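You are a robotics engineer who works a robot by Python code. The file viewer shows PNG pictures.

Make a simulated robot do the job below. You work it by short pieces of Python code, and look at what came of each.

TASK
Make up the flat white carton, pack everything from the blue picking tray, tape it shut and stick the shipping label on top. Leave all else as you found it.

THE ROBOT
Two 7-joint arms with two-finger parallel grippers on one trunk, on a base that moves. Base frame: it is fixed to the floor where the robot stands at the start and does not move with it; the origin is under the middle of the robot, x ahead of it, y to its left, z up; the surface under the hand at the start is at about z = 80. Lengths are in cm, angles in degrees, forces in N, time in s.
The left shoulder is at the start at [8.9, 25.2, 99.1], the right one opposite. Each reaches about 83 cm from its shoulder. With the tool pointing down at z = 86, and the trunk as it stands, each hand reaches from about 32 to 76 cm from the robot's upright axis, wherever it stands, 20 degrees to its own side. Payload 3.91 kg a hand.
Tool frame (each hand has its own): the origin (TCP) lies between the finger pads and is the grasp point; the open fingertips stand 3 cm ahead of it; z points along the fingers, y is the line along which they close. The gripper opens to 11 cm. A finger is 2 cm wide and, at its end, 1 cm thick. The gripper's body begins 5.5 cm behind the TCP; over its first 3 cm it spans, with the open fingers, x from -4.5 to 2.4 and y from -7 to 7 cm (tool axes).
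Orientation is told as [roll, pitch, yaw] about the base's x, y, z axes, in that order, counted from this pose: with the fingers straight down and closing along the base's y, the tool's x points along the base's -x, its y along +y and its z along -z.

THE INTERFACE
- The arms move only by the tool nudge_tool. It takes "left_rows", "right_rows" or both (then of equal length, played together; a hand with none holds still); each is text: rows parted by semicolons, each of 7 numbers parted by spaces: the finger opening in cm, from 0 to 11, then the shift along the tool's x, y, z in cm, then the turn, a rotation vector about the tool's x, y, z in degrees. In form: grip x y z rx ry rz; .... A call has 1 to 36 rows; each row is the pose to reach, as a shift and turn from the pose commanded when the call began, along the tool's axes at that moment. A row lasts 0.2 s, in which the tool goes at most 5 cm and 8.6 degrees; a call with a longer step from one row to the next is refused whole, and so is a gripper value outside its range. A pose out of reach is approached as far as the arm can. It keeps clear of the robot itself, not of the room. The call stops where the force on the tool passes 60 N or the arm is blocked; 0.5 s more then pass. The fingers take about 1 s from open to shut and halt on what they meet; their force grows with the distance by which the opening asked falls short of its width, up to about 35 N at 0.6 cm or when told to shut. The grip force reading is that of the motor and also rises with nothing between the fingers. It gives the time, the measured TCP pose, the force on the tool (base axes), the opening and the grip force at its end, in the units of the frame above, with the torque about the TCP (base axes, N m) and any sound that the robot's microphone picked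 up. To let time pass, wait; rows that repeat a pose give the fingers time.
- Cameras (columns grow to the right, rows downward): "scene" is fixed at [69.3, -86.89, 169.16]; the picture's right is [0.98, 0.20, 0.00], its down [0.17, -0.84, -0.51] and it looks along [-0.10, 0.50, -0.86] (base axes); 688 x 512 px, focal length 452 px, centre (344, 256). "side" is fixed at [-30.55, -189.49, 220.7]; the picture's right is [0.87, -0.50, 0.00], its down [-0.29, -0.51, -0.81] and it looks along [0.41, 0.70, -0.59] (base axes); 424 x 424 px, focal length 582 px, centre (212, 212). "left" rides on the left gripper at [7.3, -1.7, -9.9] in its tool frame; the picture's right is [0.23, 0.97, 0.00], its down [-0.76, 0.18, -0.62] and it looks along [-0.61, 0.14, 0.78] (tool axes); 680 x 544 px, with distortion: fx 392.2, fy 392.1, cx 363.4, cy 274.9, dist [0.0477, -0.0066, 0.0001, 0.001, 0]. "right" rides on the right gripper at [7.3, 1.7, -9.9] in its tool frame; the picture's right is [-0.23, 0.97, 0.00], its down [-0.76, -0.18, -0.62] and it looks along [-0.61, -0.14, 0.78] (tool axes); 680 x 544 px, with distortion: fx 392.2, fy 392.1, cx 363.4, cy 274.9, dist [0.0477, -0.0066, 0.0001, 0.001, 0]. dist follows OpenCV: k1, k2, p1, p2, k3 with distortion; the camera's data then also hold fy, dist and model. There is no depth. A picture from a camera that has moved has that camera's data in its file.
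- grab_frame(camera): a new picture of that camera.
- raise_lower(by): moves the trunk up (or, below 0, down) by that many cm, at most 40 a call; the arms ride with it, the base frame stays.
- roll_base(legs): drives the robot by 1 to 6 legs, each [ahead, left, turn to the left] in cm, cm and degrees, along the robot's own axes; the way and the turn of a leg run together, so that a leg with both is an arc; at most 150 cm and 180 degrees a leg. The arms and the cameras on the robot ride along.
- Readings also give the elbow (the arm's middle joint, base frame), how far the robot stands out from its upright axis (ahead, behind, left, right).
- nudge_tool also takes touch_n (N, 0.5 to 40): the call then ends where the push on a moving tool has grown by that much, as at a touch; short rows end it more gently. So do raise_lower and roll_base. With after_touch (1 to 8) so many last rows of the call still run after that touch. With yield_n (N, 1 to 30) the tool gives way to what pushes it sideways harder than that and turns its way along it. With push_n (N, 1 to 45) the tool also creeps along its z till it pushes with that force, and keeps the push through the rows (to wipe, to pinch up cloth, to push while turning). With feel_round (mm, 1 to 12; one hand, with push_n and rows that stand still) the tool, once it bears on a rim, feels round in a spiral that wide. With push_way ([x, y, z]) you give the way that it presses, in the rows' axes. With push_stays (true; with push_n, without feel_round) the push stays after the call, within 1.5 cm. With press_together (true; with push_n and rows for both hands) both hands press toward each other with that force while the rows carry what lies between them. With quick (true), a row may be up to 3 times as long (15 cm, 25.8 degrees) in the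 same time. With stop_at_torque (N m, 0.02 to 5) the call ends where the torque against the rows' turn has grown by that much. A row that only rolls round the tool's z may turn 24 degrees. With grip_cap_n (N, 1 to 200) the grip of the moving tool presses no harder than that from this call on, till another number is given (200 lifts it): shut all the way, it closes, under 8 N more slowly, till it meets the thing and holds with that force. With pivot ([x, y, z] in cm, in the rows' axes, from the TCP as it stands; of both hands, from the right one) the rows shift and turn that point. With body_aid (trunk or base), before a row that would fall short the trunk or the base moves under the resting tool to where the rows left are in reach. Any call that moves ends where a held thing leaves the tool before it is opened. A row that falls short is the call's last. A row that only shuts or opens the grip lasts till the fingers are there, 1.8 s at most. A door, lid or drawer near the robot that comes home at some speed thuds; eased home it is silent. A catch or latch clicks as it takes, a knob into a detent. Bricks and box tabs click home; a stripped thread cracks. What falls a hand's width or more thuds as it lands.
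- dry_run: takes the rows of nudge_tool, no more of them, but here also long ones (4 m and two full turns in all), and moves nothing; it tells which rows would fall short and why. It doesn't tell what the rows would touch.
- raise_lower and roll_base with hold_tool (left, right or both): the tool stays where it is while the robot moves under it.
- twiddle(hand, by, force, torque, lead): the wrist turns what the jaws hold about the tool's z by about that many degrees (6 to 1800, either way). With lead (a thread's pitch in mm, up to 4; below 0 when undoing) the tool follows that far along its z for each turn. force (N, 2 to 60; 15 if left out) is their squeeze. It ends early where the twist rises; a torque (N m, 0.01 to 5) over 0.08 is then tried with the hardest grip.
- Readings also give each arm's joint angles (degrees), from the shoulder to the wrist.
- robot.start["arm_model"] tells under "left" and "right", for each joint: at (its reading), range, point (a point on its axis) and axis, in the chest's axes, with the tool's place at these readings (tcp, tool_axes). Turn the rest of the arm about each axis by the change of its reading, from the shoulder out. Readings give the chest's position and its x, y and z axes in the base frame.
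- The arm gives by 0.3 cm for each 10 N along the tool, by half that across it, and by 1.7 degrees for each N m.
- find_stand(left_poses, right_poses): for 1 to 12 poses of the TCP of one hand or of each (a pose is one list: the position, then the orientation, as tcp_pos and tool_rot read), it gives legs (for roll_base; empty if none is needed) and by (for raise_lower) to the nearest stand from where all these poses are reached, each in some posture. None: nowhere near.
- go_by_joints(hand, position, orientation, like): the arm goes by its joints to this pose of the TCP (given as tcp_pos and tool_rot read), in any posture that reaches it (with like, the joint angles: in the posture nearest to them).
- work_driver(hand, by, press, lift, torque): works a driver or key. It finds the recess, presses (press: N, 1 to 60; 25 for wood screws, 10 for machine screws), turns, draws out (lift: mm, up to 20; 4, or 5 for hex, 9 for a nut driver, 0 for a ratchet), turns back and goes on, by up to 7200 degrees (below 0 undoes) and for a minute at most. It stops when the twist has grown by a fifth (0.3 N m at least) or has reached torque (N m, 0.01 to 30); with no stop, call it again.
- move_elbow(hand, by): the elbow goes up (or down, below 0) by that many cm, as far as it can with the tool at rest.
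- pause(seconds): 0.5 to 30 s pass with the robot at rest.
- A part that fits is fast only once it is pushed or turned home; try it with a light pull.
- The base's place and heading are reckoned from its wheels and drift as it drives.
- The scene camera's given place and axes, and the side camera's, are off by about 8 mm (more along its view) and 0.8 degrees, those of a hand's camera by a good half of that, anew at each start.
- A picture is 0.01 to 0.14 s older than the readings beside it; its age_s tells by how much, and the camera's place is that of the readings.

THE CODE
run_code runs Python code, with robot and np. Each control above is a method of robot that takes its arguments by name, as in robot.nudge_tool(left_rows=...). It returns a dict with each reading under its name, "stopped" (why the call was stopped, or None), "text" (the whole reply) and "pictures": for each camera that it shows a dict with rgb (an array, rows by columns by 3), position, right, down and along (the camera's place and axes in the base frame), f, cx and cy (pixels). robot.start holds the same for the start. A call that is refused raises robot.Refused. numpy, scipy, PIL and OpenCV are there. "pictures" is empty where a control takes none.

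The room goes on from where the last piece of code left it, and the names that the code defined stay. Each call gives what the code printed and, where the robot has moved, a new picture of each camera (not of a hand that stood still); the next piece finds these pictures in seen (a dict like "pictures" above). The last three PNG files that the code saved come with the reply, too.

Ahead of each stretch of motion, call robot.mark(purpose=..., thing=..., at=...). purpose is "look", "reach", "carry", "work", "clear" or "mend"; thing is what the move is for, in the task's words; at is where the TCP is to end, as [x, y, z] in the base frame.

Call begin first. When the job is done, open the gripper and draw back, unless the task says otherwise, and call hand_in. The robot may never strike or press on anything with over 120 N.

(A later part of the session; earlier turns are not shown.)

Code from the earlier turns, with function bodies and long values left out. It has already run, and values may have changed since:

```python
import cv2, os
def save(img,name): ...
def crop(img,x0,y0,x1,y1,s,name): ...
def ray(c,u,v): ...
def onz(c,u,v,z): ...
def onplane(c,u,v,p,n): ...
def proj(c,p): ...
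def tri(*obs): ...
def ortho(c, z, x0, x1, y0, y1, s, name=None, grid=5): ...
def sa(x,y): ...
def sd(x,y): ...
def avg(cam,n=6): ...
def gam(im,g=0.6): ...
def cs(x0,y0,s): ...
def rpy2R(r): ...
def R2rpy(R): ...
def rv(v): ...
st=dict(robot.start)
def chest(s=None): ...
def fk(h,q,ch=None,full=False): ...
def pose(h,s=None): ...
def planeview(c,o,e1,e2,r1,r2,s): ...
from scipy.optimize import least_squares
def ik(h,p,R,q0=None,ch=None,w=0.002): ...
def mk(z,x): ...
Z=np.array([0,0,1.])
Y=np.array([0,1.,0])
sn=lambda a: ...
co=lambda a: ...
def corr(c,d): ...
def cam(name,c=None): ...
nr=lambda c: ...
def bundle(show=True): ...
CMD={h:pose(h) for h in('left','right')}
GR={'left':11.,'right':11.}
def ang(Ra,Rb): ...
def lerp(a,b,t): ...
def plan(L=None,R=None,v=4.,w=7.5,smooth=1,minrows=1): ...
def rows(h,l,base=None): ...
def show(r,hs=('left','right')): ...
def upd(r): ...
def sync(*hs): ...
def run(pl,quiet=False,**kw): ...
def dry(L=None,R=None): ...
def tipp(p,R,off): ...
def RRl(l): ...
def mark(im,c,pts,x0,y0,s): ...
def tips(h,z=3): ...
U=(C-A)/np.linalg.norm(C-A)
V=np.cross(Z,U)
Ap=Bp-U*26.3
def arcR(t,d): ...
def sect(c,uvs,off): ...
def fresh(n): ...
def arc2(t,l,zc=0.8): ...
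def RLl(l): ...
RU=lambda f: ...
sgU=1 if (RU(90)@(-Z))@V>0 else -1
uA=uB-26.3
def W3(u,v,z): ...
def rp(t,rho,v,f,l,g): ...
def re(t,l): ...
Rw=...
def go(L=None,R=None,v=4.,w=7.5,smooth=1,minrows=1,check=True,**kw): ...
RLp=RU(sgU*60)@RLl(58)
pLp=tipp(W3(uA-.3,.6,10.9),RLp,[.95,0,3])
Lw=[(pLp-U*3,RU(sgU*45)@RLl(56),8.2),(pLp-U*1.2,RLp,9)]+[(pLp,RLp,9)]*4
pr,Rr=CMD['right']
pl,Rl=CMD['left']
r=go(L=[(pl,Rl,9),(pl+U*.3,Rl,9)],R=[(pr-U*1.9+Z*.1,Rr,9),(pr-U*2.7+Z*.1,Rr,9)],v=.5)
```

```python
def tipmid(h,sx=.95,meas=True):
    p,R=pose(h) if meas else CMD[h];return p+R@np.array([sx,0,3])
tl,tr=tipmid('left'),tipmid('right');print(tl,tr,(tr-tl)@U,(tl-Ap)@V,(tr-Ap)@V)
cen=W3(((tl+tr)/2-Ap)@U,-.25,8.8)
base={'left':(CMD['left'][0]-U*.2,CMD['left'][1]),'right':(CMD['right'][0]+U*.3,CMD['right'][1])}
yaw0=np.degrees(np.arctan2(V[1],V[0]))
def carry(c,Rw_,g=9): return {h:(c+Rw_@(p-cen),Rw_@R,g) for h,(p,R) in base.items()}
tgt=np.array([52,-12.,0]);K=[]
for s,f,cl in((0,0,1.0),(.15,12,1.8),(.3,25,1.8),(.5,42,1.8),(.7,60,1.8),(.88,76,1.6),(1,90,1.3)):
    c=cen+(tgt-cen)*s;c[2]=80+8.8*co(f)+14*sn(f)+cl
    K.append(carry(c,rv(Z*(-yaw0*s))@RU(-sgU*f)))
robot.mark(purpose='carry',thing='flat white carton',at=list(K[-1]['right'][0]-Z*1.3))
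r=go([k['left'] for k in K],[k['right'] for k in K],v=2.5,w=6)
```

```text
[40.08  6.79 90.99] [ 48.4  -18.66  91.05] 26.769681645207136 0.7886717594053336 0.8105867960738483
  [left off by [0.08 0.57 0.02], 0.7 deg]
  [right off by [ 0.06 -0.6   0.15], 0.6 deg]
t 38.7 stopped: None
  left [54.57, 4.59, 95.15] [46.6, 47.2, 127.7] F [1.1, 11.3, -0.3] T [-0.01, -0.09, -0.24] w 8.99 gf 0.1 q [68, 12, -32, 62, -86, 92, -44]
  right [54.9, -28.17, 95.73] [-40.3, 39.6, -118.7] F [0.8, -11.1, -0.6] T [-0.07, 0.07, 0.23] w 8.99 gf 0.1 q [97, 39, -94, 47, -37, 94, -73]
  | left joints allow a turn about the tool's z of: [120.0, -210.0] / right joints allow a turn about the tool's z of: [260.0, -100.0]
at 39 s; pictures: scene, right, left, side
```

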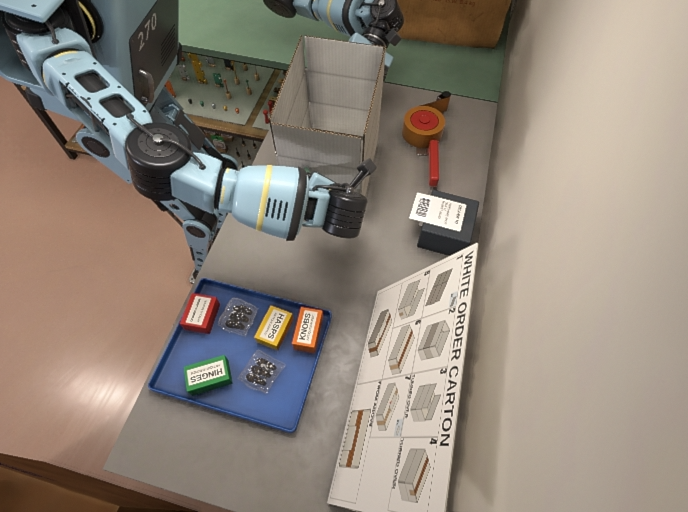

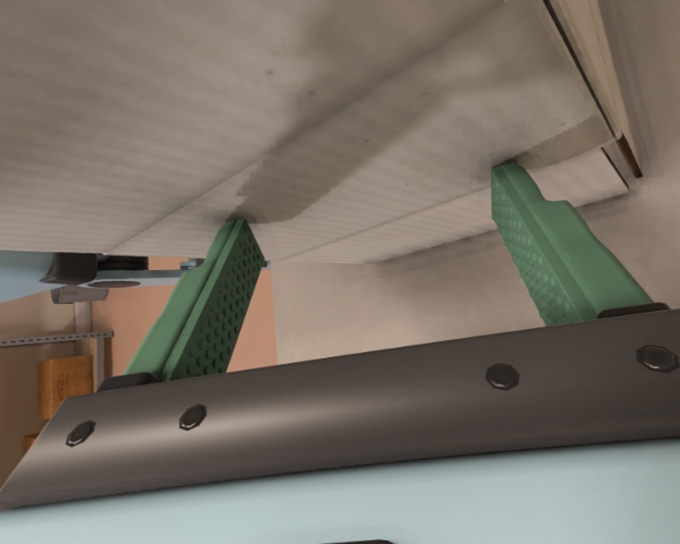

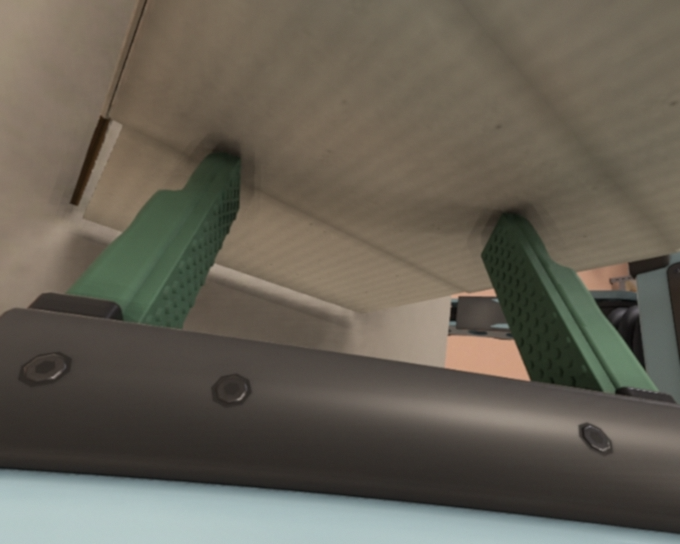

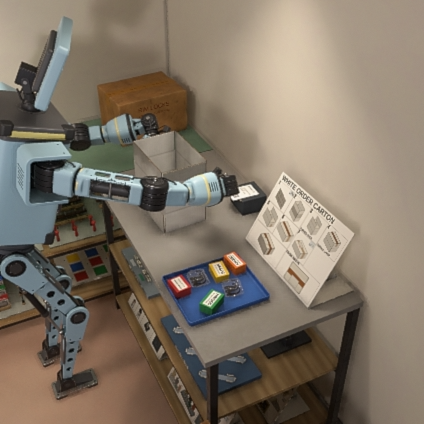

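```python
pr,Rr=CMD['right'];pl,Rl=CMD['left']
r=go(L=[(pl-Z*2,Rl,9)],R=[(pr-Z*2,Rr,9)],v=.3,touch_n=2)
sync();pr,Rr=CMD['right'];pl,Rl=CMD['left']
robot.mark(purpose='clear',thing='flat white carton',at=list(pr-Y*3.5))
r=go(L=[(pl+Y*3.5,Rl,9)],R=[(pr-Y*3.5,Rr,9)],v=.7)
```

```text
[left off by [0.17 0.6  1.59], 0.7 deg]
  [right off by [ 0.14 -0.5   1.54], 0.6 deg]
t 40.0 stopped: stopped in row 3 (right hand): the force on the tool changed by as much as was asked; the commanded pose now lies on the row's line, as far along as the tool got
  left [54.66, 4.62, 94.72] [46.6, 47.2, 127.6] F [0.0, 1.3, -0.7] T [-0.03, -0.05, -0.08] w 8.99 gf 0.0 q [68, 12, -32, 61, -86, 91, -45]
  right [54.98, -28.07, 95.12] [-40.3, 39.6, -118.8] F [0.2, -1.4, -0.2] T [-0.01, 0.02, 0.05] w 8.99 gf 0.0 q [97, 38, -94, 46, -38, 94, -74]
  | left joints allow a turn about the tool's z of: [120.0, -220.0] / right joints allow a turn about the tool's z of: [260.0, -100.0] / stopped in row 3 (right hand): the force on the tool changed by as much as was asked; the commanded pose now lies on the row's line, as far along as the tool got
t 41.5 stopped: None
  left [54.67, 8.19, 94.83] [46.7, 47.2, 127.8] F [-0.6, -0.4, -0.7] T [0.04, -0.01, 0.01] w 8.99 gf 0.1 q [67, 15, -31, 62, -84, 94, -46]
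  right [54.97, -31.63, 95.11] [-40.4, 39.7, -118.7] F [0.6, -0.7, 0.2] T [0.0, -0.01, -0.05] w 8.99 gf 0.1 q [96, 38, -94, 40, -38, 99, -78]
  | left joints allow a turn about the tool's z of: [120.0, -220.0] / right joints allow a turn about the tool's z of: [260.0, -100.0]
at 41 s; pictures: scene, right, left, side
```

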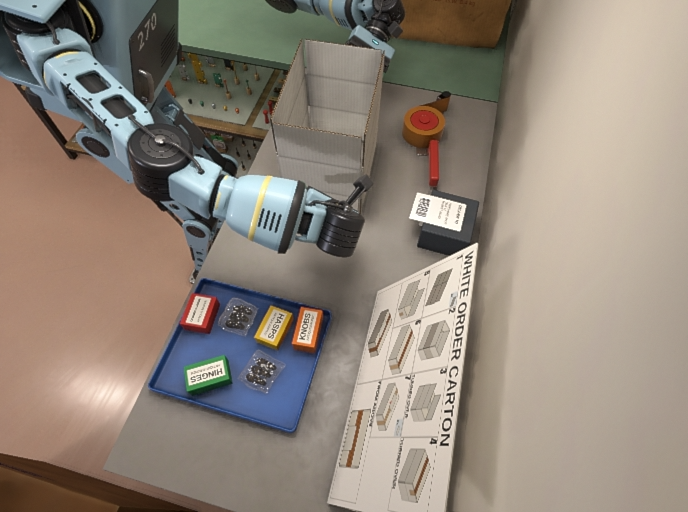

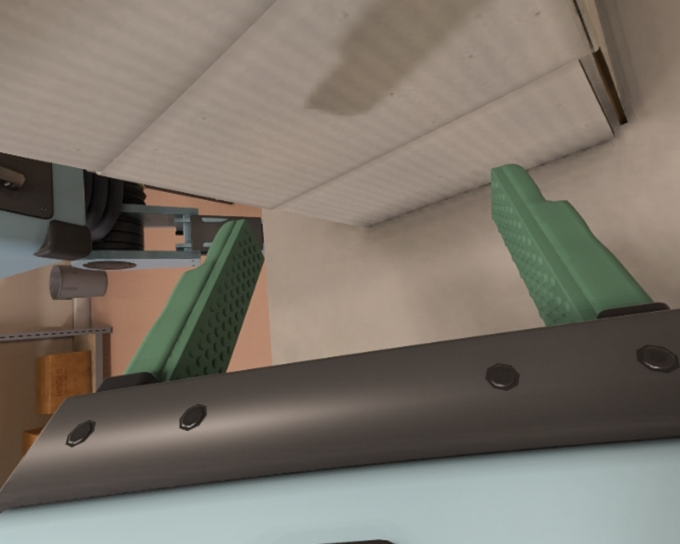

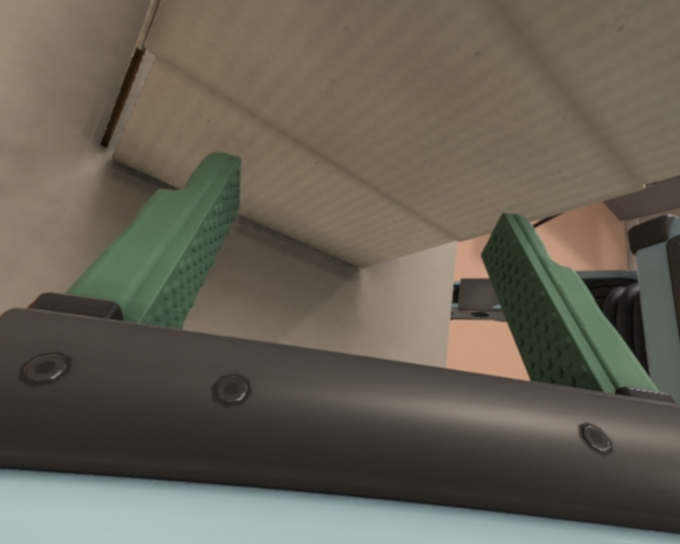

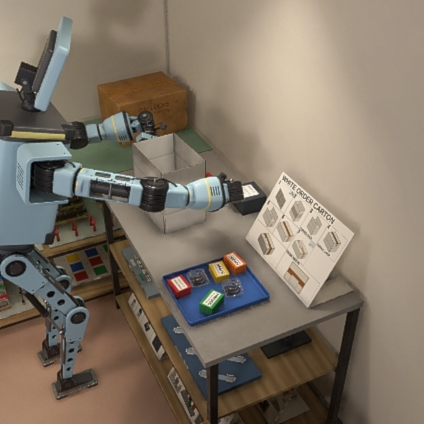

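```python
c=cam('scene');d=cam('side')
crop(c['rgb'],260,25,400,205,6,'a.png');crop(d['rgb'],120,115,220,245,8,'b.png')
```

```text
at 41 s; pictures: a.png, b.png
```

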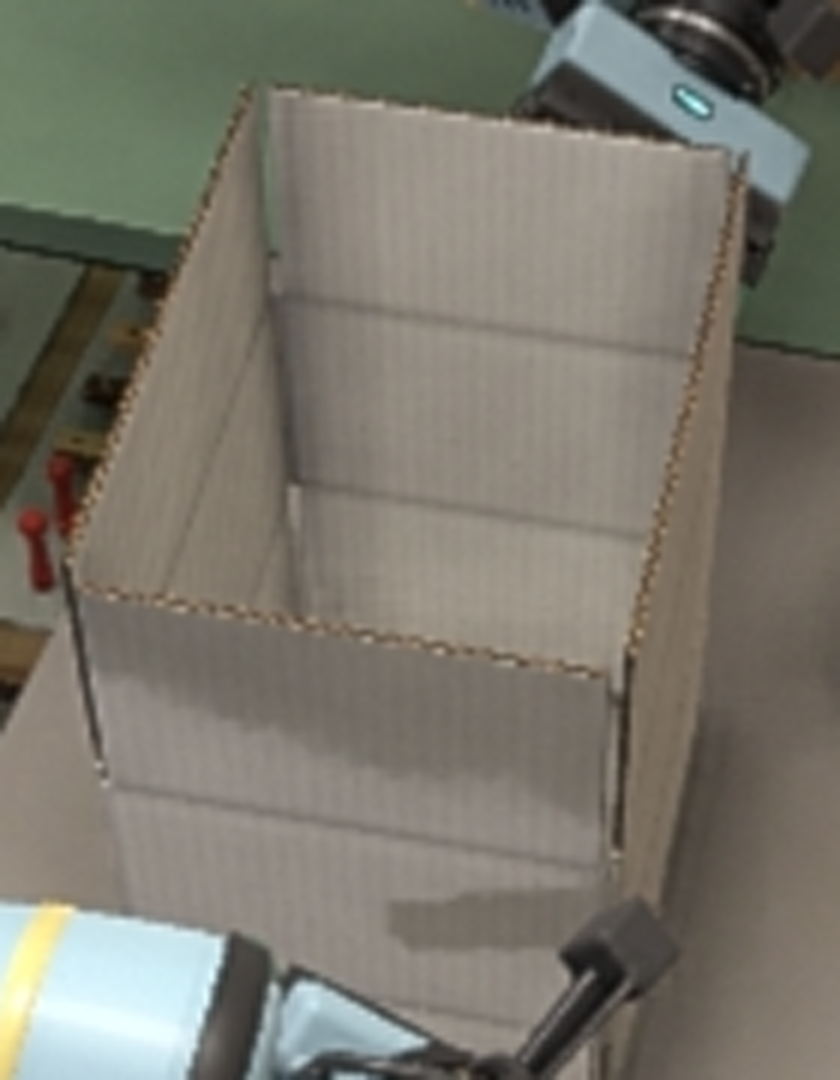

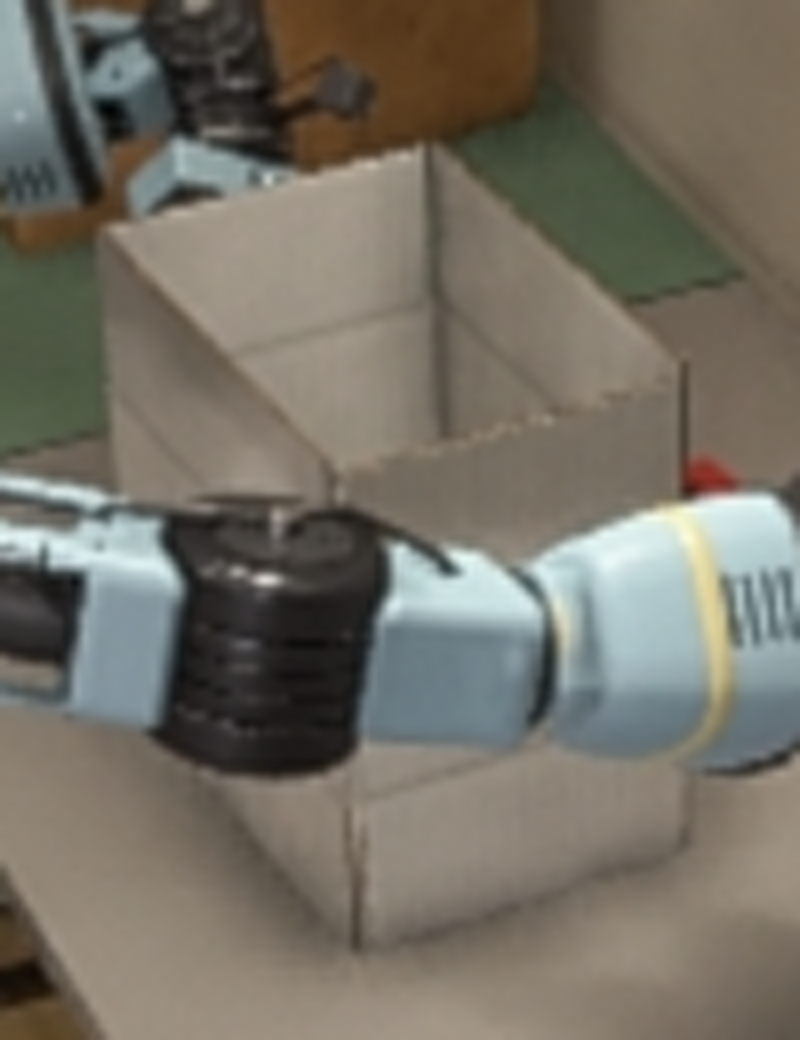

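```python
a=cs(260,25,6);b=cs(120,115,8)
for n,p,q in[('NL',(252,86),(103,228)),('FL',(746,152),(432,142)),('FR',(628,676),(686,370)),('NR',(68,586),(334,478))]:
    print(n,tri((c,*a(*p)),(d,*b(*q))),onz(c,*a(*p),107.9))
for n,p in[('crease R near',(108,785)),('crease R far',(610,866))]: print(n,onplane(c,*a(*p),[52,-25.2,0],Y))
for n,p in[('crease L',(280,292)),('crease L',(690,355)),('low crease',(300,484))]: print(n,onplane(c,*a(*p),[52,1.2,0],Y))
cr=cam('right');cl=cam('left')
print('R bottom near',onz(cr,368,226,80),'far',onz(cr,613,135,80),onz(cr,625,122,80))
print('L bottom near',onz(cl,362,267,80),'far',onz(cl,114,160,80),onz(cl,104,147,80))
```

```text
NL (array([ 43.35,   0.48, 108.06]), array([0.05, 0.05])) [ 43.31   0.63 107.9 ]
FL (array([ 61.52,   0.64, 107.91]), array([0.04, 0.04])) [ 61.53   0.58 107.9 ]
FR (array([ 61.78, -25.25, 107.75]), array([0.15, 0.15])) [ 61.86 -25.6  107.9 ]
NR (array([ 43.57, -24.82, 107.38]), array([0.02, 0.02])) [ 43.8  -25.36 107.9 ]
crease R near [ 43.93 -25.2   98.72]
crease R far [ 61.6  -25.2   98.62]
crease L [43.61  1.2  98.72]
crease L [60.02  1.2  98.45]
low crease [43.85  1.2  89.21]
R bottom near [ 44.01 -24.72  80.  ] far [ 60.98 -24.93  80.  ] [ 61.59 -24.5   80.  ]
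L bottom near [43.4  1.4 80. ] far [60.8   1.16 80.  ] [61.38  0.69 80.  ]
at 41 s; pictures: none, as the robot has not moved
```

```python
def setbox(cx,cy,yaw):
    global U,V,BC
    V=np.array([co(yaw),sn(yaw),0]);U=np.cross(V,Z);BC=np.array([cx,cy,0.])
setbox(52.55,-12.15,0.3);print(U)
def Bx(u,v,z): return BC+U*u+V*v+Z*z
def lean(side,l):   # side -1: left hand (at -U), +1: right; leaning outward by l, camera toward the carton
    return mk(-side*U*sn(l)-Z*co(l),-side*U*co(l)+Z*sn(l))
def sflap(side,f,l,zh,r=6.8,gap=0,g=6,v=0):
    R=lean(side,l);e=-side*U*sn(f)+Z*co(f);n=side*U*co(f)+Z*sn(f)
    t=Bx(side*13.05,v,zh)+e*r+n*(.2+gap+.95*abs(R[:,0]@n))
    return (tipp(t,R,[0,0,3]),R,g)
seq=[(0,45,2.0),(0,45,0),(15,43,0),(30,41,0),(45,39,0),(60,37,0),(75,35,0),(90,32,0),(105,27,0),(120,20,0),(135,14,0)]
Lw=[sflap(-1,f,l,98.6,gap=g) for f,l,g in seq];Rw=[sflap(1,f,l,98.6,gap=g) for f,l,g in seq]
robot.mark(purpose='reach',thing='short bottom flaps of the carton',at=list(Rw[0][0]))
r=go(Lw[:1],Rw[:1],quiet=True)
robot.mark(purpose='work',thing='short bottom flaps of the carton',at=list(Rw[-1][0]))
r=go(Lw[1:],Rw[1:],v=1.3,smooth=0)
```

```text
[ 0.01 -1.    0.  ]
t 46.2 stopped: None
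  left [52.5, -3.87, 97.58] [0.1, 14.5, 90.3] F [0.0, -2.0, 1.9] T [-0.06, -0.01, -0.02] w 5.99 gf 0.0 q [84, 4, -58, 76, -116, 97, -29]
  right [52.55, -20.52, 97.49] [0.1, 14.1, -89.7] F [0.7, 1.3, 2.0] T [0.09, 0.03, -0.05] w 5.97 gf 0.0 q [114, 43, -105, 93, -77, 68, -44]
  | left joints allow a turn about the tool's z of: [140.0, -220.0] / right joints allow a turn about the tool's z of: [230.0, -120.0]
at 46 s; pictures: scene, right, left, side
```

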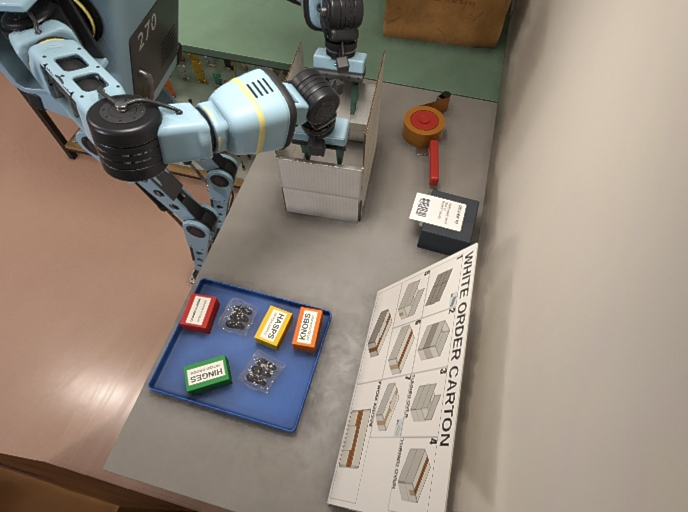

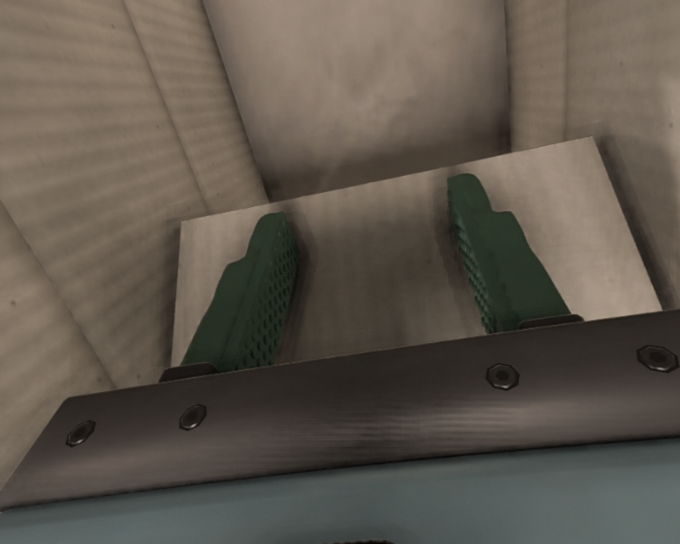

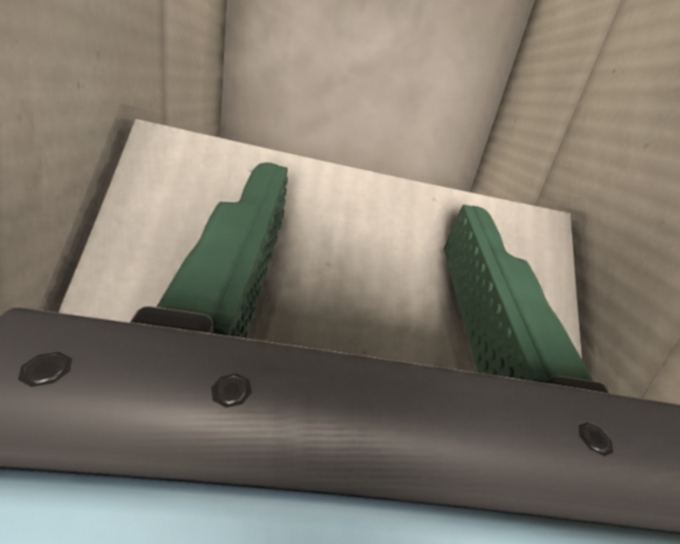

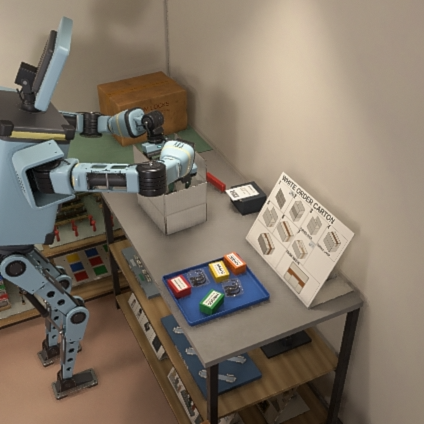

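```python
seq=[(120,20),(105,26),(90,30),(75,32),(62,32)]
robot.mark(purpose='clear',thing='short bottom flaps of the carton',at=list(sflap(1,62,32,98.6)[0]))
r=go([sflap(-1,f,l,98.6) for f,l in seq],[sflap(1,f,l,98.6) for f,l in seq],v=1.5,smooth=0)
```

```text
t 47.7 stopped: None
  left [52.62, -3.45, 104.67] [-0.1, 31.9, 90.4] F [-0.2, -0.4, -0.1] T [0.01, -0.01, 0.0] w 5.99 gf 0.1 q [81, 8, -47, 84, -109, 93, -30]
  right [52.6, -21.06, 104.65] [0.1, 32.1, -89.7] F [0.2, -0.5, 0.8] T [-0.04, -0.01, -0.03] w 5.97 gf 0.1 q [113, 51, -96, 92, -62, 67, -55]
  | left joints allow a turn about the tool's z of: [140.0, -210.0] / right joints allow a turn about the tool's z of: [250.0, -120.0]
at 48 s; pictures: scene, right, left, side
```

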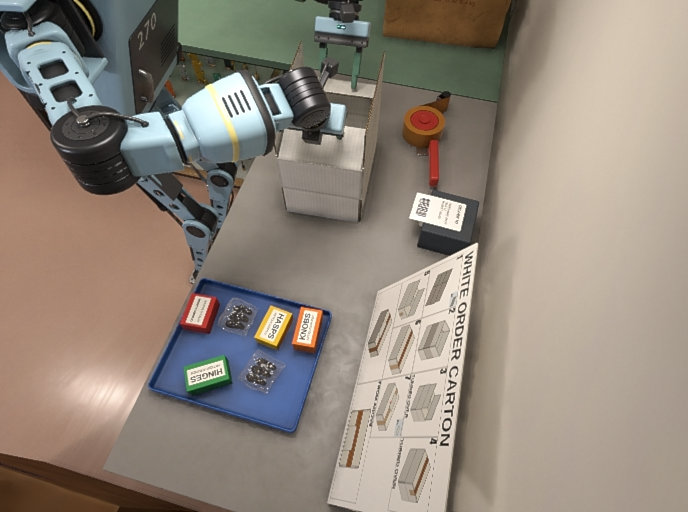

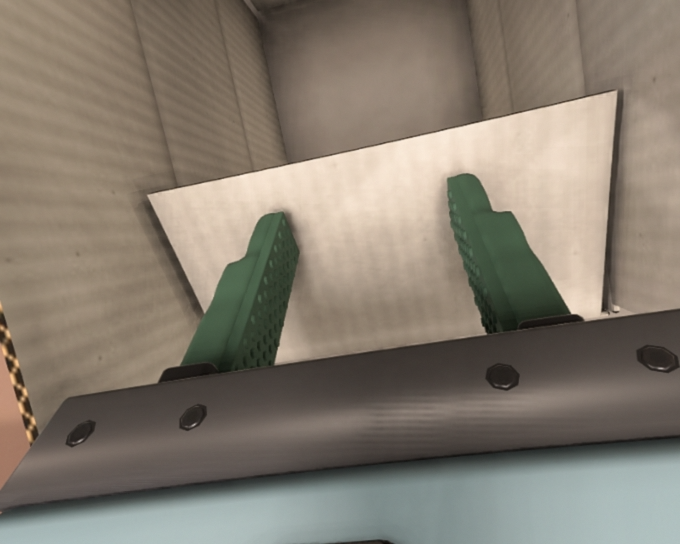

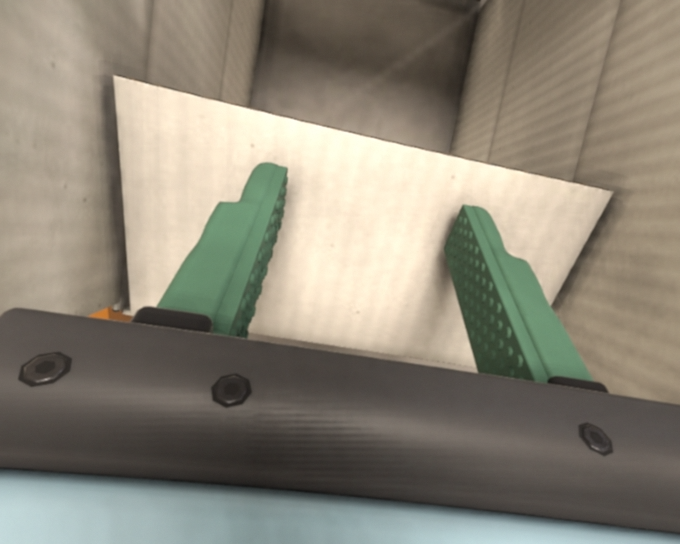

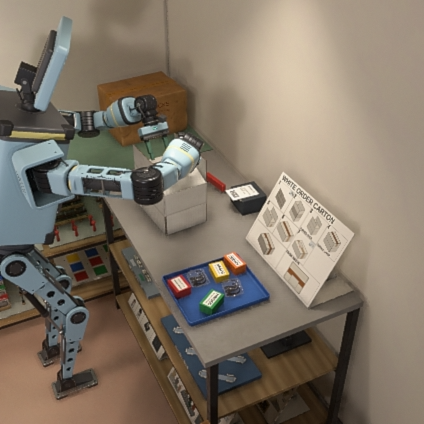

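```python
def fitflap(c,side,uvs,zh,hw=8.5,Lf=9.2):
    best=None
    def f(x):
        e=-side*U*sn(x[0])+Z*co(x[0]);n=side*U*co(x[0])+Z*sn(x[0])
        pts=[Bx(side*13.05+x[2],s*x[3]+x[1],zh)+e*Lf+n*.15 for s in(-1,1)]
        pr=[proj(c,p) for p in pts]
        if np.linalg.norm(pr[0]-uvs[0])>np.linalg.norm(pr[1]-uvs[0]): pr=pr[::-1]
        return np.r_[np.ravel(np.array(pr)-uvs)/2,x[1]/.5,x[2]/.2,(x[3]-hw)/.1]
    s=least_squares(f,[70,0,0,hw]);return s.x,np.abs(s.fun).max()
print(fitflap(cam('right'),1,np.array([(147,195),(617,90)]),98.6))
print(fitflap(cam('left'),-1,np.array([(113,74),(613,191)]),98.6))
```

```text
(array([67.8 ,  0.14,  0.09,  8.49]), np.float64(0.5060696736377395))
(array([67.99,  0.04, -0.1 ,  8.49]), np.float64(0.6970066138783579))
at 48 s; pictures: none, as the robot has not moved
```

```python
seq=[(70,32,6.8),(85,30,6.8),(100,26,6.7),(115,21,6.6),(130,15,6.5),(143,10,6.4),(154,6,6.3),(164,3,6.2)]
Lw=[sflap(-1,f,l,98.6,r=q) for f,l,q in seq];Rw=[sflap(1,f,l,98.6,r=q) for f,l,q in seq]
robot.mark(purpose='work',thing='short bottom flaps of the carton',at=list(Rw[-1][0]))
r=go(Lw,Rw,v=1.5,smooth=0)
cr=fresh('right');save(cr['rgb'],'a.png')
back=[(150,7,6.3),(135,13,6.4),(120,19,6.5),(105,24,6.6),(90,26,6.7),(72,26,6.8)]
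robot.mark(purpose='clear',thing='short bottom flaps of the carton',at=list(sflap(1,72,26,98.6)[0]))
if not r['stopped']: r=go([sflap(-1,f,l,98.6,r=q) for f,l,q in back],[sflap(1,f,l,98.6,r=q) for f,l,q in back],v=1.7,smooth=0)
```

```text
t 49.6 stopped: None
  left [52.54, -1.74, 96.09] [0.1, 3.3, 90.5] F [0.0, -2.6, 0.7] T [-0.07, -0.03, -0.07] w 5.99 gf 0.0 q [85, 2, -63, 72, -119, 103, -29]
  right [52.5, -22.63, 96.07] [0.2, 3.0, -89.7] F [0.5, 2.5, -0.1] T [0.1, 0.01, 0.01] w 5.97 gf 0.1 q [116, 40, -110, 92, -83, 72, -40]
  | left joints allow a turn about the tool's z of: [140.0, -210.0] / right joints allow a turn about the tool's z of: [210.0, -130.0]
t 51.4 stopped: None
  left [52.51, -4.26, 103.92] [0.0, 26.1, 90.3] F [-0.6, 0.7, 0.0] T [0.01, -0.02, 0.01] w 5.99 gf 0.0 q [84, 6, -51, 81, -111, 95, -28]
  right [52.56, -20.07, 103.73] [0.1, 26.1, -89.8] F [-0.4, 0.1, -0.4] T [0.0, -0.03, 0.01] w 5.97 gf 0.0 q [116, 48, -99, 93, -66, 68, -50]
  | left joints allow a turn about the tool's z of: [140.0, -210.0] / right joints allow a turn about the tool's z of: [240.0, -120.0]
at 51 s; pictures: scene, right, left, side, a.png
```

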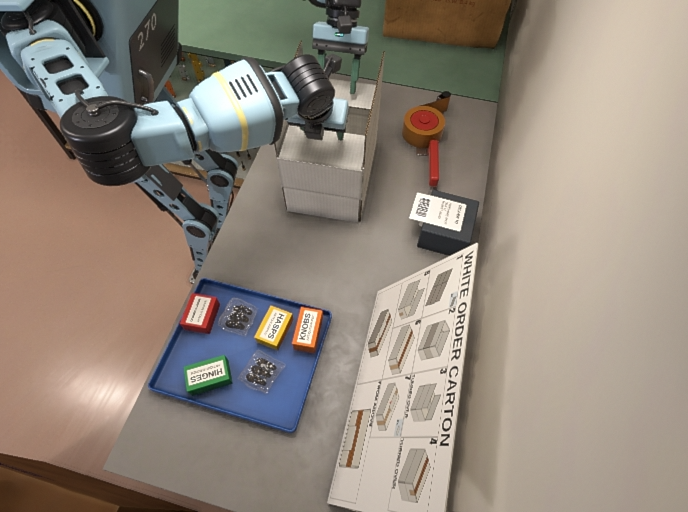

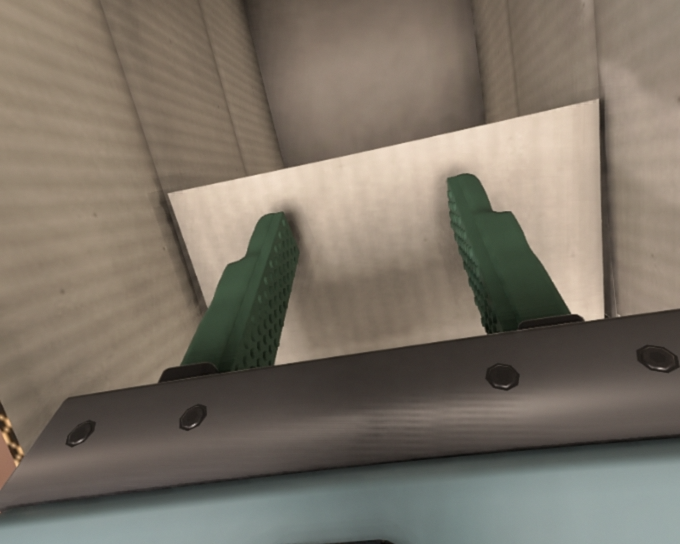

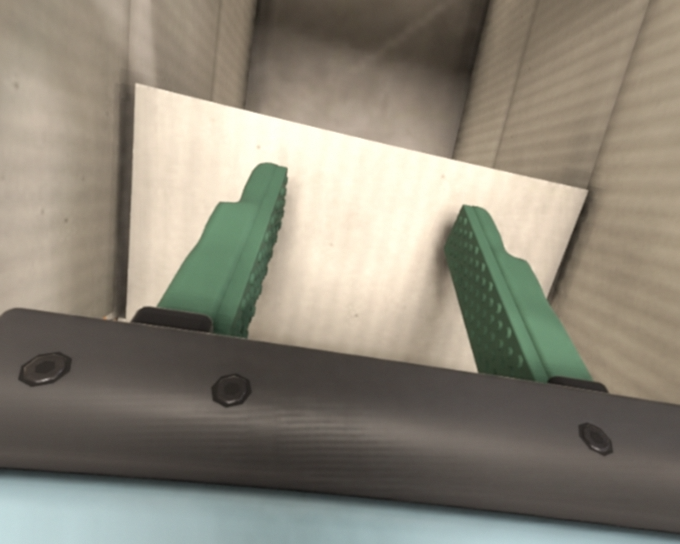

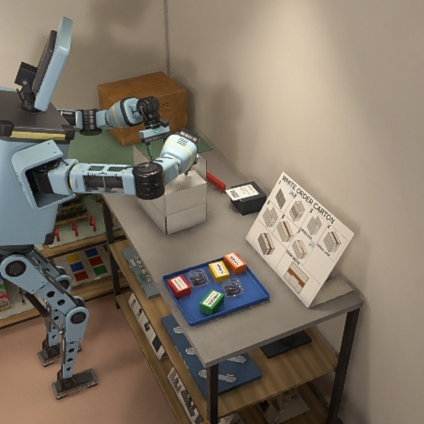

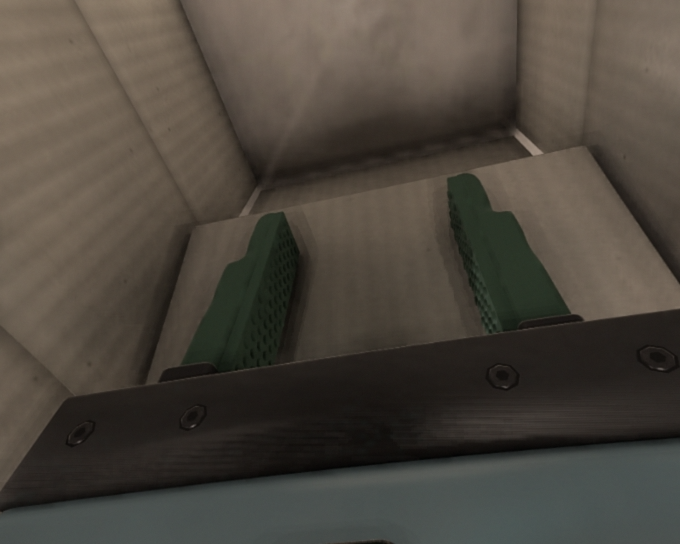

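```python
print(fitflap(cr,1,np.array([(191,224),(586,146)]),98.6))
print(fitflap(cam('right'),1,np.array([(167,193),(599,99)]),98.6))
print(fitflap(cam('left'),-1,np.array([(135,84),(587,189)]),98.6))
```

```text
(array([164.48,   0.09,   0.17,   8.73]), np.float64(2.3070169411998975))
(array([84.  ,  0.29,  0.26,  8.5 ]), np.float64(1.2958741699678002))
(array([85.17, -0.06, -0.24,  8.5 ]), np.float64(1.1957764052085256))
at 51 s; pictures: none, as the robot has not moved
```

```python
def lflap(hand,sv,f,u,zh,l=30,r=6.0,gap=0,g=0):
    R=lean(hand,l);e=-sv*V*sn(f)+Z*co(f);n=sv*V*co(f)+Z*sn(f)
    lo=Bx(u,sv*8.95,zh)+e*r+n*(.2+gap+.8*abs(V@n))   # lowest edge of the finger tips
    return (tipp(lo,R,[-.95,0,3]),R,g)
pl,Rl=CMD['left'];pr,Rr=CMD['right']
L0=lflap(-1,-1,0,-6,99,gap=1.2);R0_=lflap(1,1,0,6,99,gap=1.2)
robot.mark(purpose='reach',thing='long bottom flaps of the carton',at=list(R0_[0]))
r=go([(L0[0]+V*6.5+Z*4,L0[1],2.5),(L0[0]+V*3+Z*4.8,L0[1],1),(L0[0]+Z*4.4,L0[1],0),L0],[(R0_[0]-V*6.5+Z*4,R0_[1],2.5),(R0_[0]-V*3+Z*4.8,R0_[1],1),(R0_[0]+Z*4.4,R0_[1],0),R0_],v=2.5,smooth=0,quiet=True)
fs=[0,12,24,36,48,60,72,82,88]
robot.mark(purpose='work',thing='long bottom flaps of the carton',at=list(lflap(1,1,88,6,99)[0]))
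if not r['stopped']: r=go([lflap(-1,-1,f,-6,99) for f in fs],[lflap(1,1,f,6,99) for f in fs],v=.8,smooth=0,touch_n=11)
```

```text
[left off by [-4.35  0.11  5.48], 0.9 deg]
  [right off by [ 4.49 -0.59  5.32], 1.3 deg]
t 56.1 stopped: stopped in row 7 (right hand): the force on the tool changed by as much as was asked; the commanded pose now lies on the row's line, as far along as the tool got
  left [45.2, -5.38, 107.99] [0.8, 29.4, 90.6] F [-4.7, 4.7, -0.4] T [0.11, 0.15, 0.01] w 0.0 gf 27.0 q [87, 10, -54, 98, -103, 94, -13]
  right [60.04, -19.4, 107.83] [1.1, 29.1, -89.4] F [4.3, -4.8, 2.0] T [-0.08, -0.13, -0.04] w 0.0 gf 27.8 q [116, 37, -95, 71, -60, 75, -60]
  | left joints allow a turn about the tool's z of: [160.0, -190.0] / right joints allow a turn about the tool's z of: [250.0, -110.0] / stopped in row 7 (right hand): the force on the tool changed by as much as was asked; the commanded pose now lies on the row's line, as far along as the tool got
at 56 s; pictures: scene, right, left, side
```

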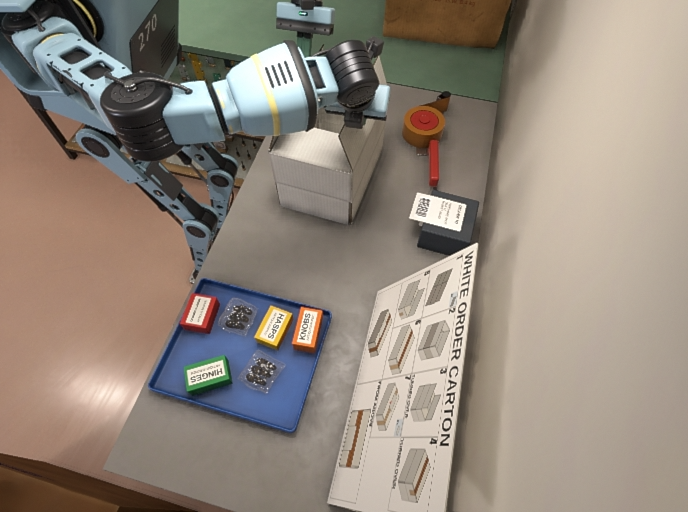

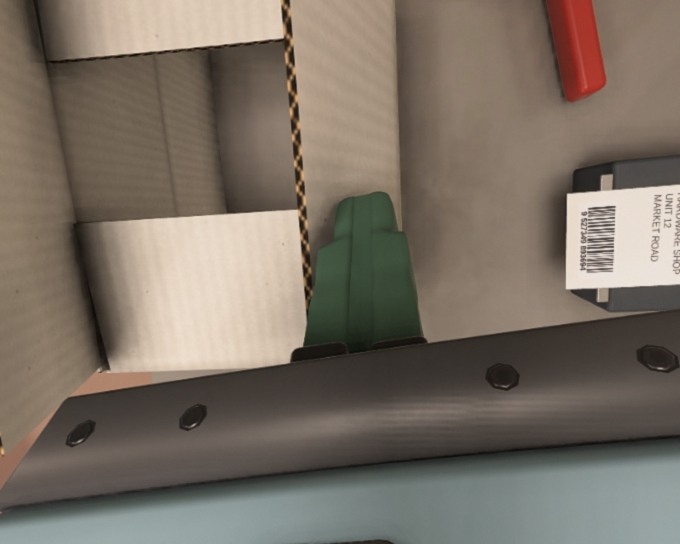

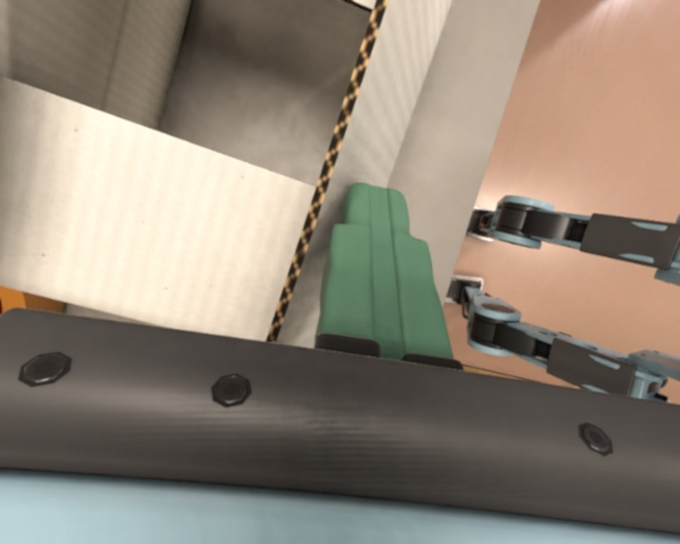

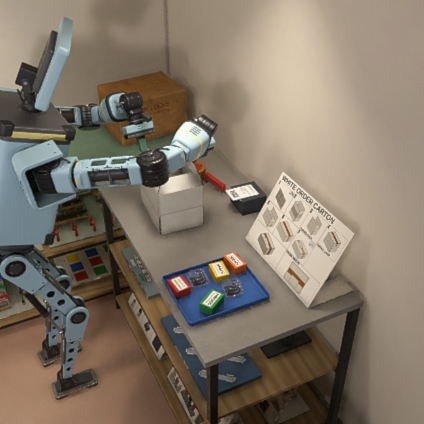

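```python
c=cam('scene');cr=cam('right');cl=cam('left');P2=dict(seen)
crop(c['rgb'],260,100,400,240,7,'a.png')
print('scene bottom',onz(c,279,208.5,80),onz(c,349,224,80))
print('right cam: right flap tip',onz(cr,77,223,99.5),onz(cr,298,210,99.5),'left flap tip',onz(cr,50,61,99.5),onz(cr,283,39,99.5),'hinge',onz(cr,108,369,98.7))
print('left cam: left flap tip',onz(cl,3,77,99.5),onz(cl,314,186,99.5))
```

```text
scene bottom [ 42.04 -25.43  80.  ] [ 59.62 -26.49  80.  ]
right cam: right flap tip [ 43.41 -15.18  99.5 ] [ 55.84 -16.8   99.5 ] left flap tip [44.83 -7.09 99.5 ] [56.97 -8.68 99.5 ] hinge [ 41.77 -24.01  98.7 ]
left cam: left flap tip [60.56 -9.06 99.5 ] [47.3  -7.46 99.5 ]
at 56 s; pictures: a.png
```

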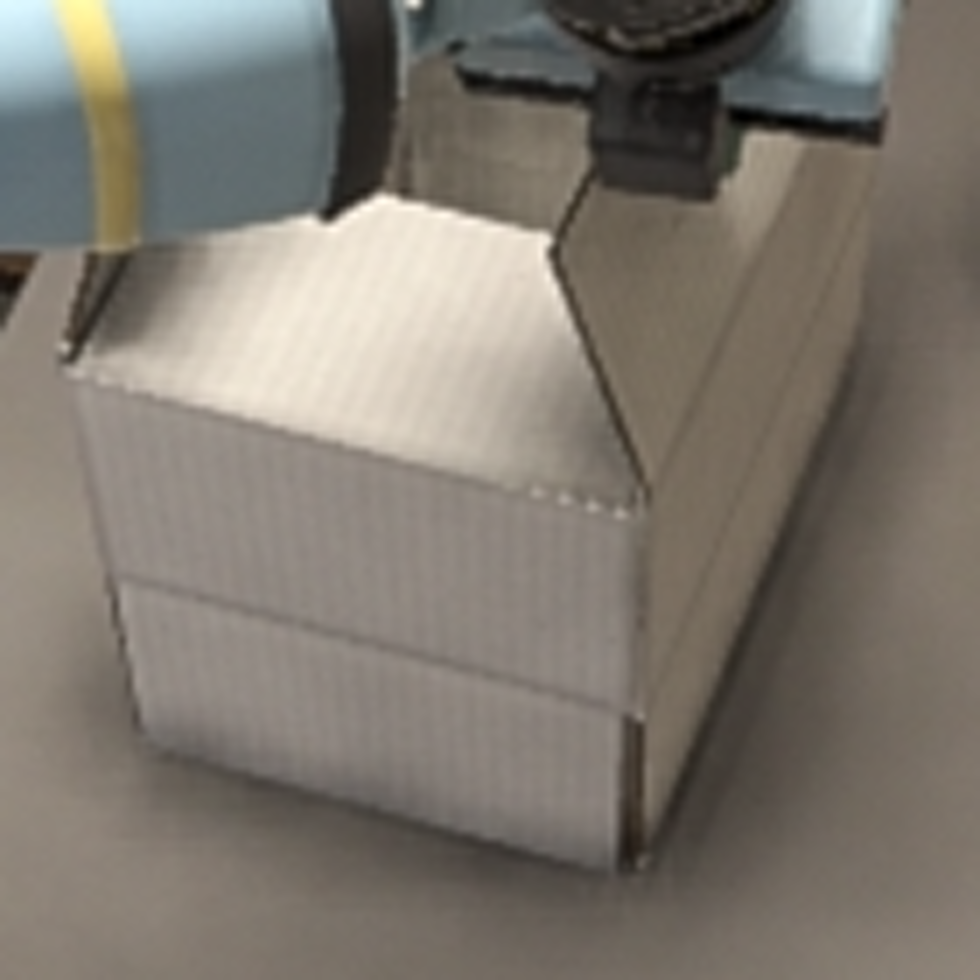

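```python
setbox(52.0,-12.1,-7.5)
def loc(p): q=np.array(p)-BC;return np.array([q@U,q@V,q[2]])
sync();pl,Rl=CMD['left'];pr,Rr=CMD['right']
print('left tip',loc(pl+Rl@[-.95,0,3]),'right tip',loc(pr+Rr@[-.95,0,3]))
RH=mk(-Z,-V)
ph=tipp(Bx(0,-3.8,98.2),RH,[0,0,3])
robot.mark(purpose='mend',thing='short bottom flaps of the carton',at=list(ph))
p1=pl-V*1.0+Z*4.6
Rr2=lean(1,38);pr2=tipp(pr+Rr@[-.95,0,3]+V*.6,Rr2,[-.95,0,3])
r=go([(p1,Rl,0),(ph+Z*12.0-U*2.5,lerp((pl,Rl,0),(pl,RH,0),.55)[1],5),(ph+Z*10.5,RH,9.3),(ph+Z*3,RH,9.3),(ph,RH,9.3)],[(pr+V*.5,Rr,0),(pr2,Rr2,0)]+[(pr2,Rr2,0)]*3,v=3)
```

```text
left tip [ -5.13  -7.57 104.91] right tip [  5.56   8.89 104.75]
  [left off by [ 0.2  -0.32  0.1 ], 0.9 deg]
  [right off by [-0.24  0.18  0.08], 0.4 deg]
t 60.4 stopped: None
  left [48.43, -11.92, 101.3] [-0.6, -0.7, -7.3] F [0.1, 0.0, 0.8] T [-0.02, -0.01, 0.0] w 9.23 gf 0.3 q [106, -9, -86, 64, -95, 92, -114]
  right [60.3, -19.76, 107.78] [-0.4, 38.2, -97.6] F [-0.1, 0.5, -0.1] T [-0.03, 0.01, -0.04] w 0.0 gf 26.9 q [112, 41, -92, 73, -56, 68, -57]
  | left joints allow a turn about the tool's z of: [50.0, -290.0] / right joints allow a turn about the tool's z of: [250.0, -120.0]
at 60 s; pictures: scene, right, left, side
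```

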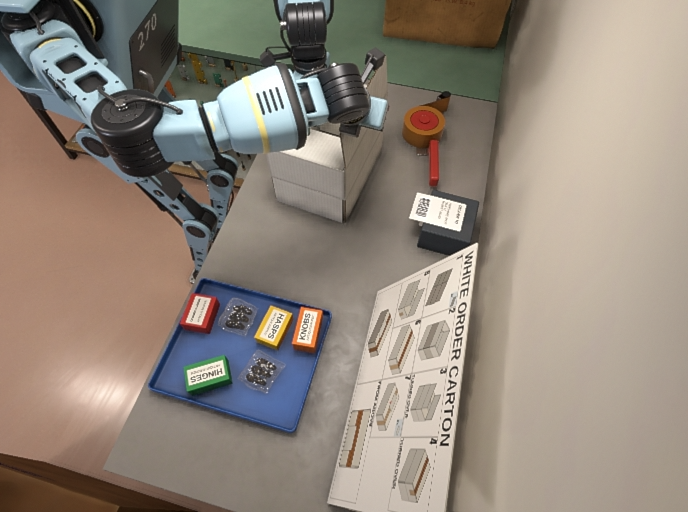

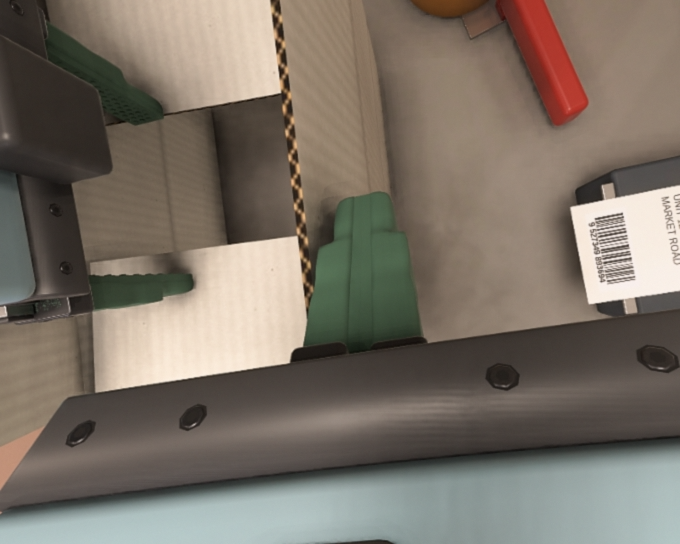

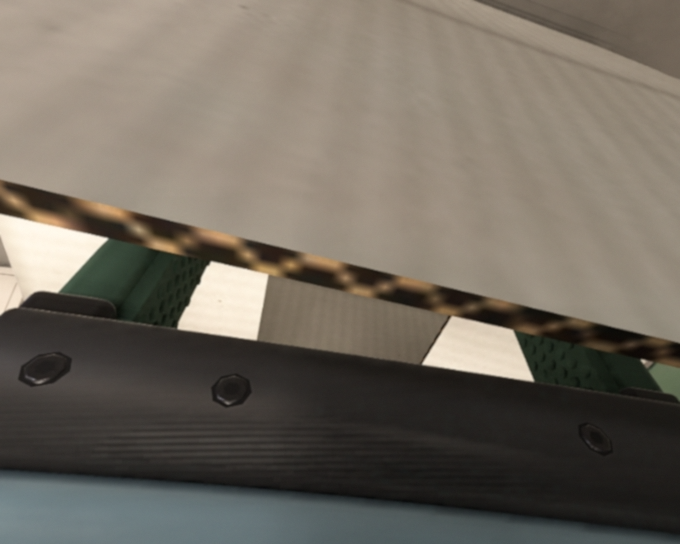

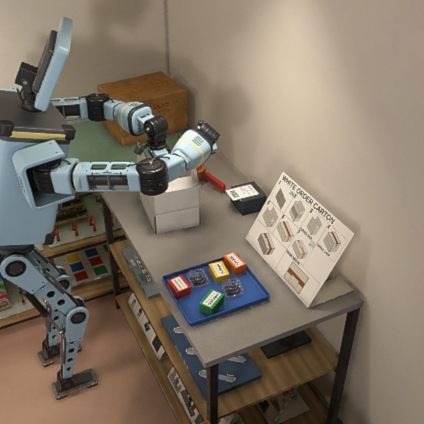

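```python
c=cam('scene');cr=cam('right')
crop(c['rgb'],260,100,400,240,7,'a.png')
print('tips R',onz(cr,92,262,98.3),onz(cr,296,237,98.3),' L',onz(cr,110,125,98.3),onz(cr,280,95,98.3))
def wire(zs=(80,89.2,98.7),hl=13.2,hw=9.1):
    L=[]
    cs_=[(-hl,-hw),(hl,-hw),(hl,hw),(-hl,hw)]
    for z in zs:
        for i in range(4): L.append((Bx(*cs_[i],z),Bx(*cs_[(i+1)%4],z)))
    for q in cs_: L.append((Bx(*q,zs[0]),Bx(*q,zs[-1])))
    return L
def overlay(c,L,box=None,s=1,name='o.png',col=(255,0,0)):
    H,W=c['rgb'].shape[:2];x0,y0,x1,y1=box or(0,0,W,H)
    im=cv2.resize(c['rgb'][y0:y1,x0:x1],None,fx=s,fy=s,interpolation=cv2.INTER_CUBIC)
    for p,q in L:
        P=np.linspace(p,q,12);ok=(P-c['position'])@c['along']>2
        uv=proj(c,P[ok]);uv=uv[(np.abs(uv-[W/2,H/2])<W).all(1)]
        if len(uv)>1: cv2.polylines(im,[np.round(((uv-[x0,y0])+.5)*s*8).astype(np.int32)],False,col,1,cv2.LINE_AA,3)
    if name: save(im,name)
    return im
```

```text
tips R [ 42.96 -13.95  98.3 ] [ 55.7  -16.45  98.3 ]  L [46.8  -6.56 98.3 ] [57.28 -8.57 98.3 ]
at 60 s; pictures: a.png
```

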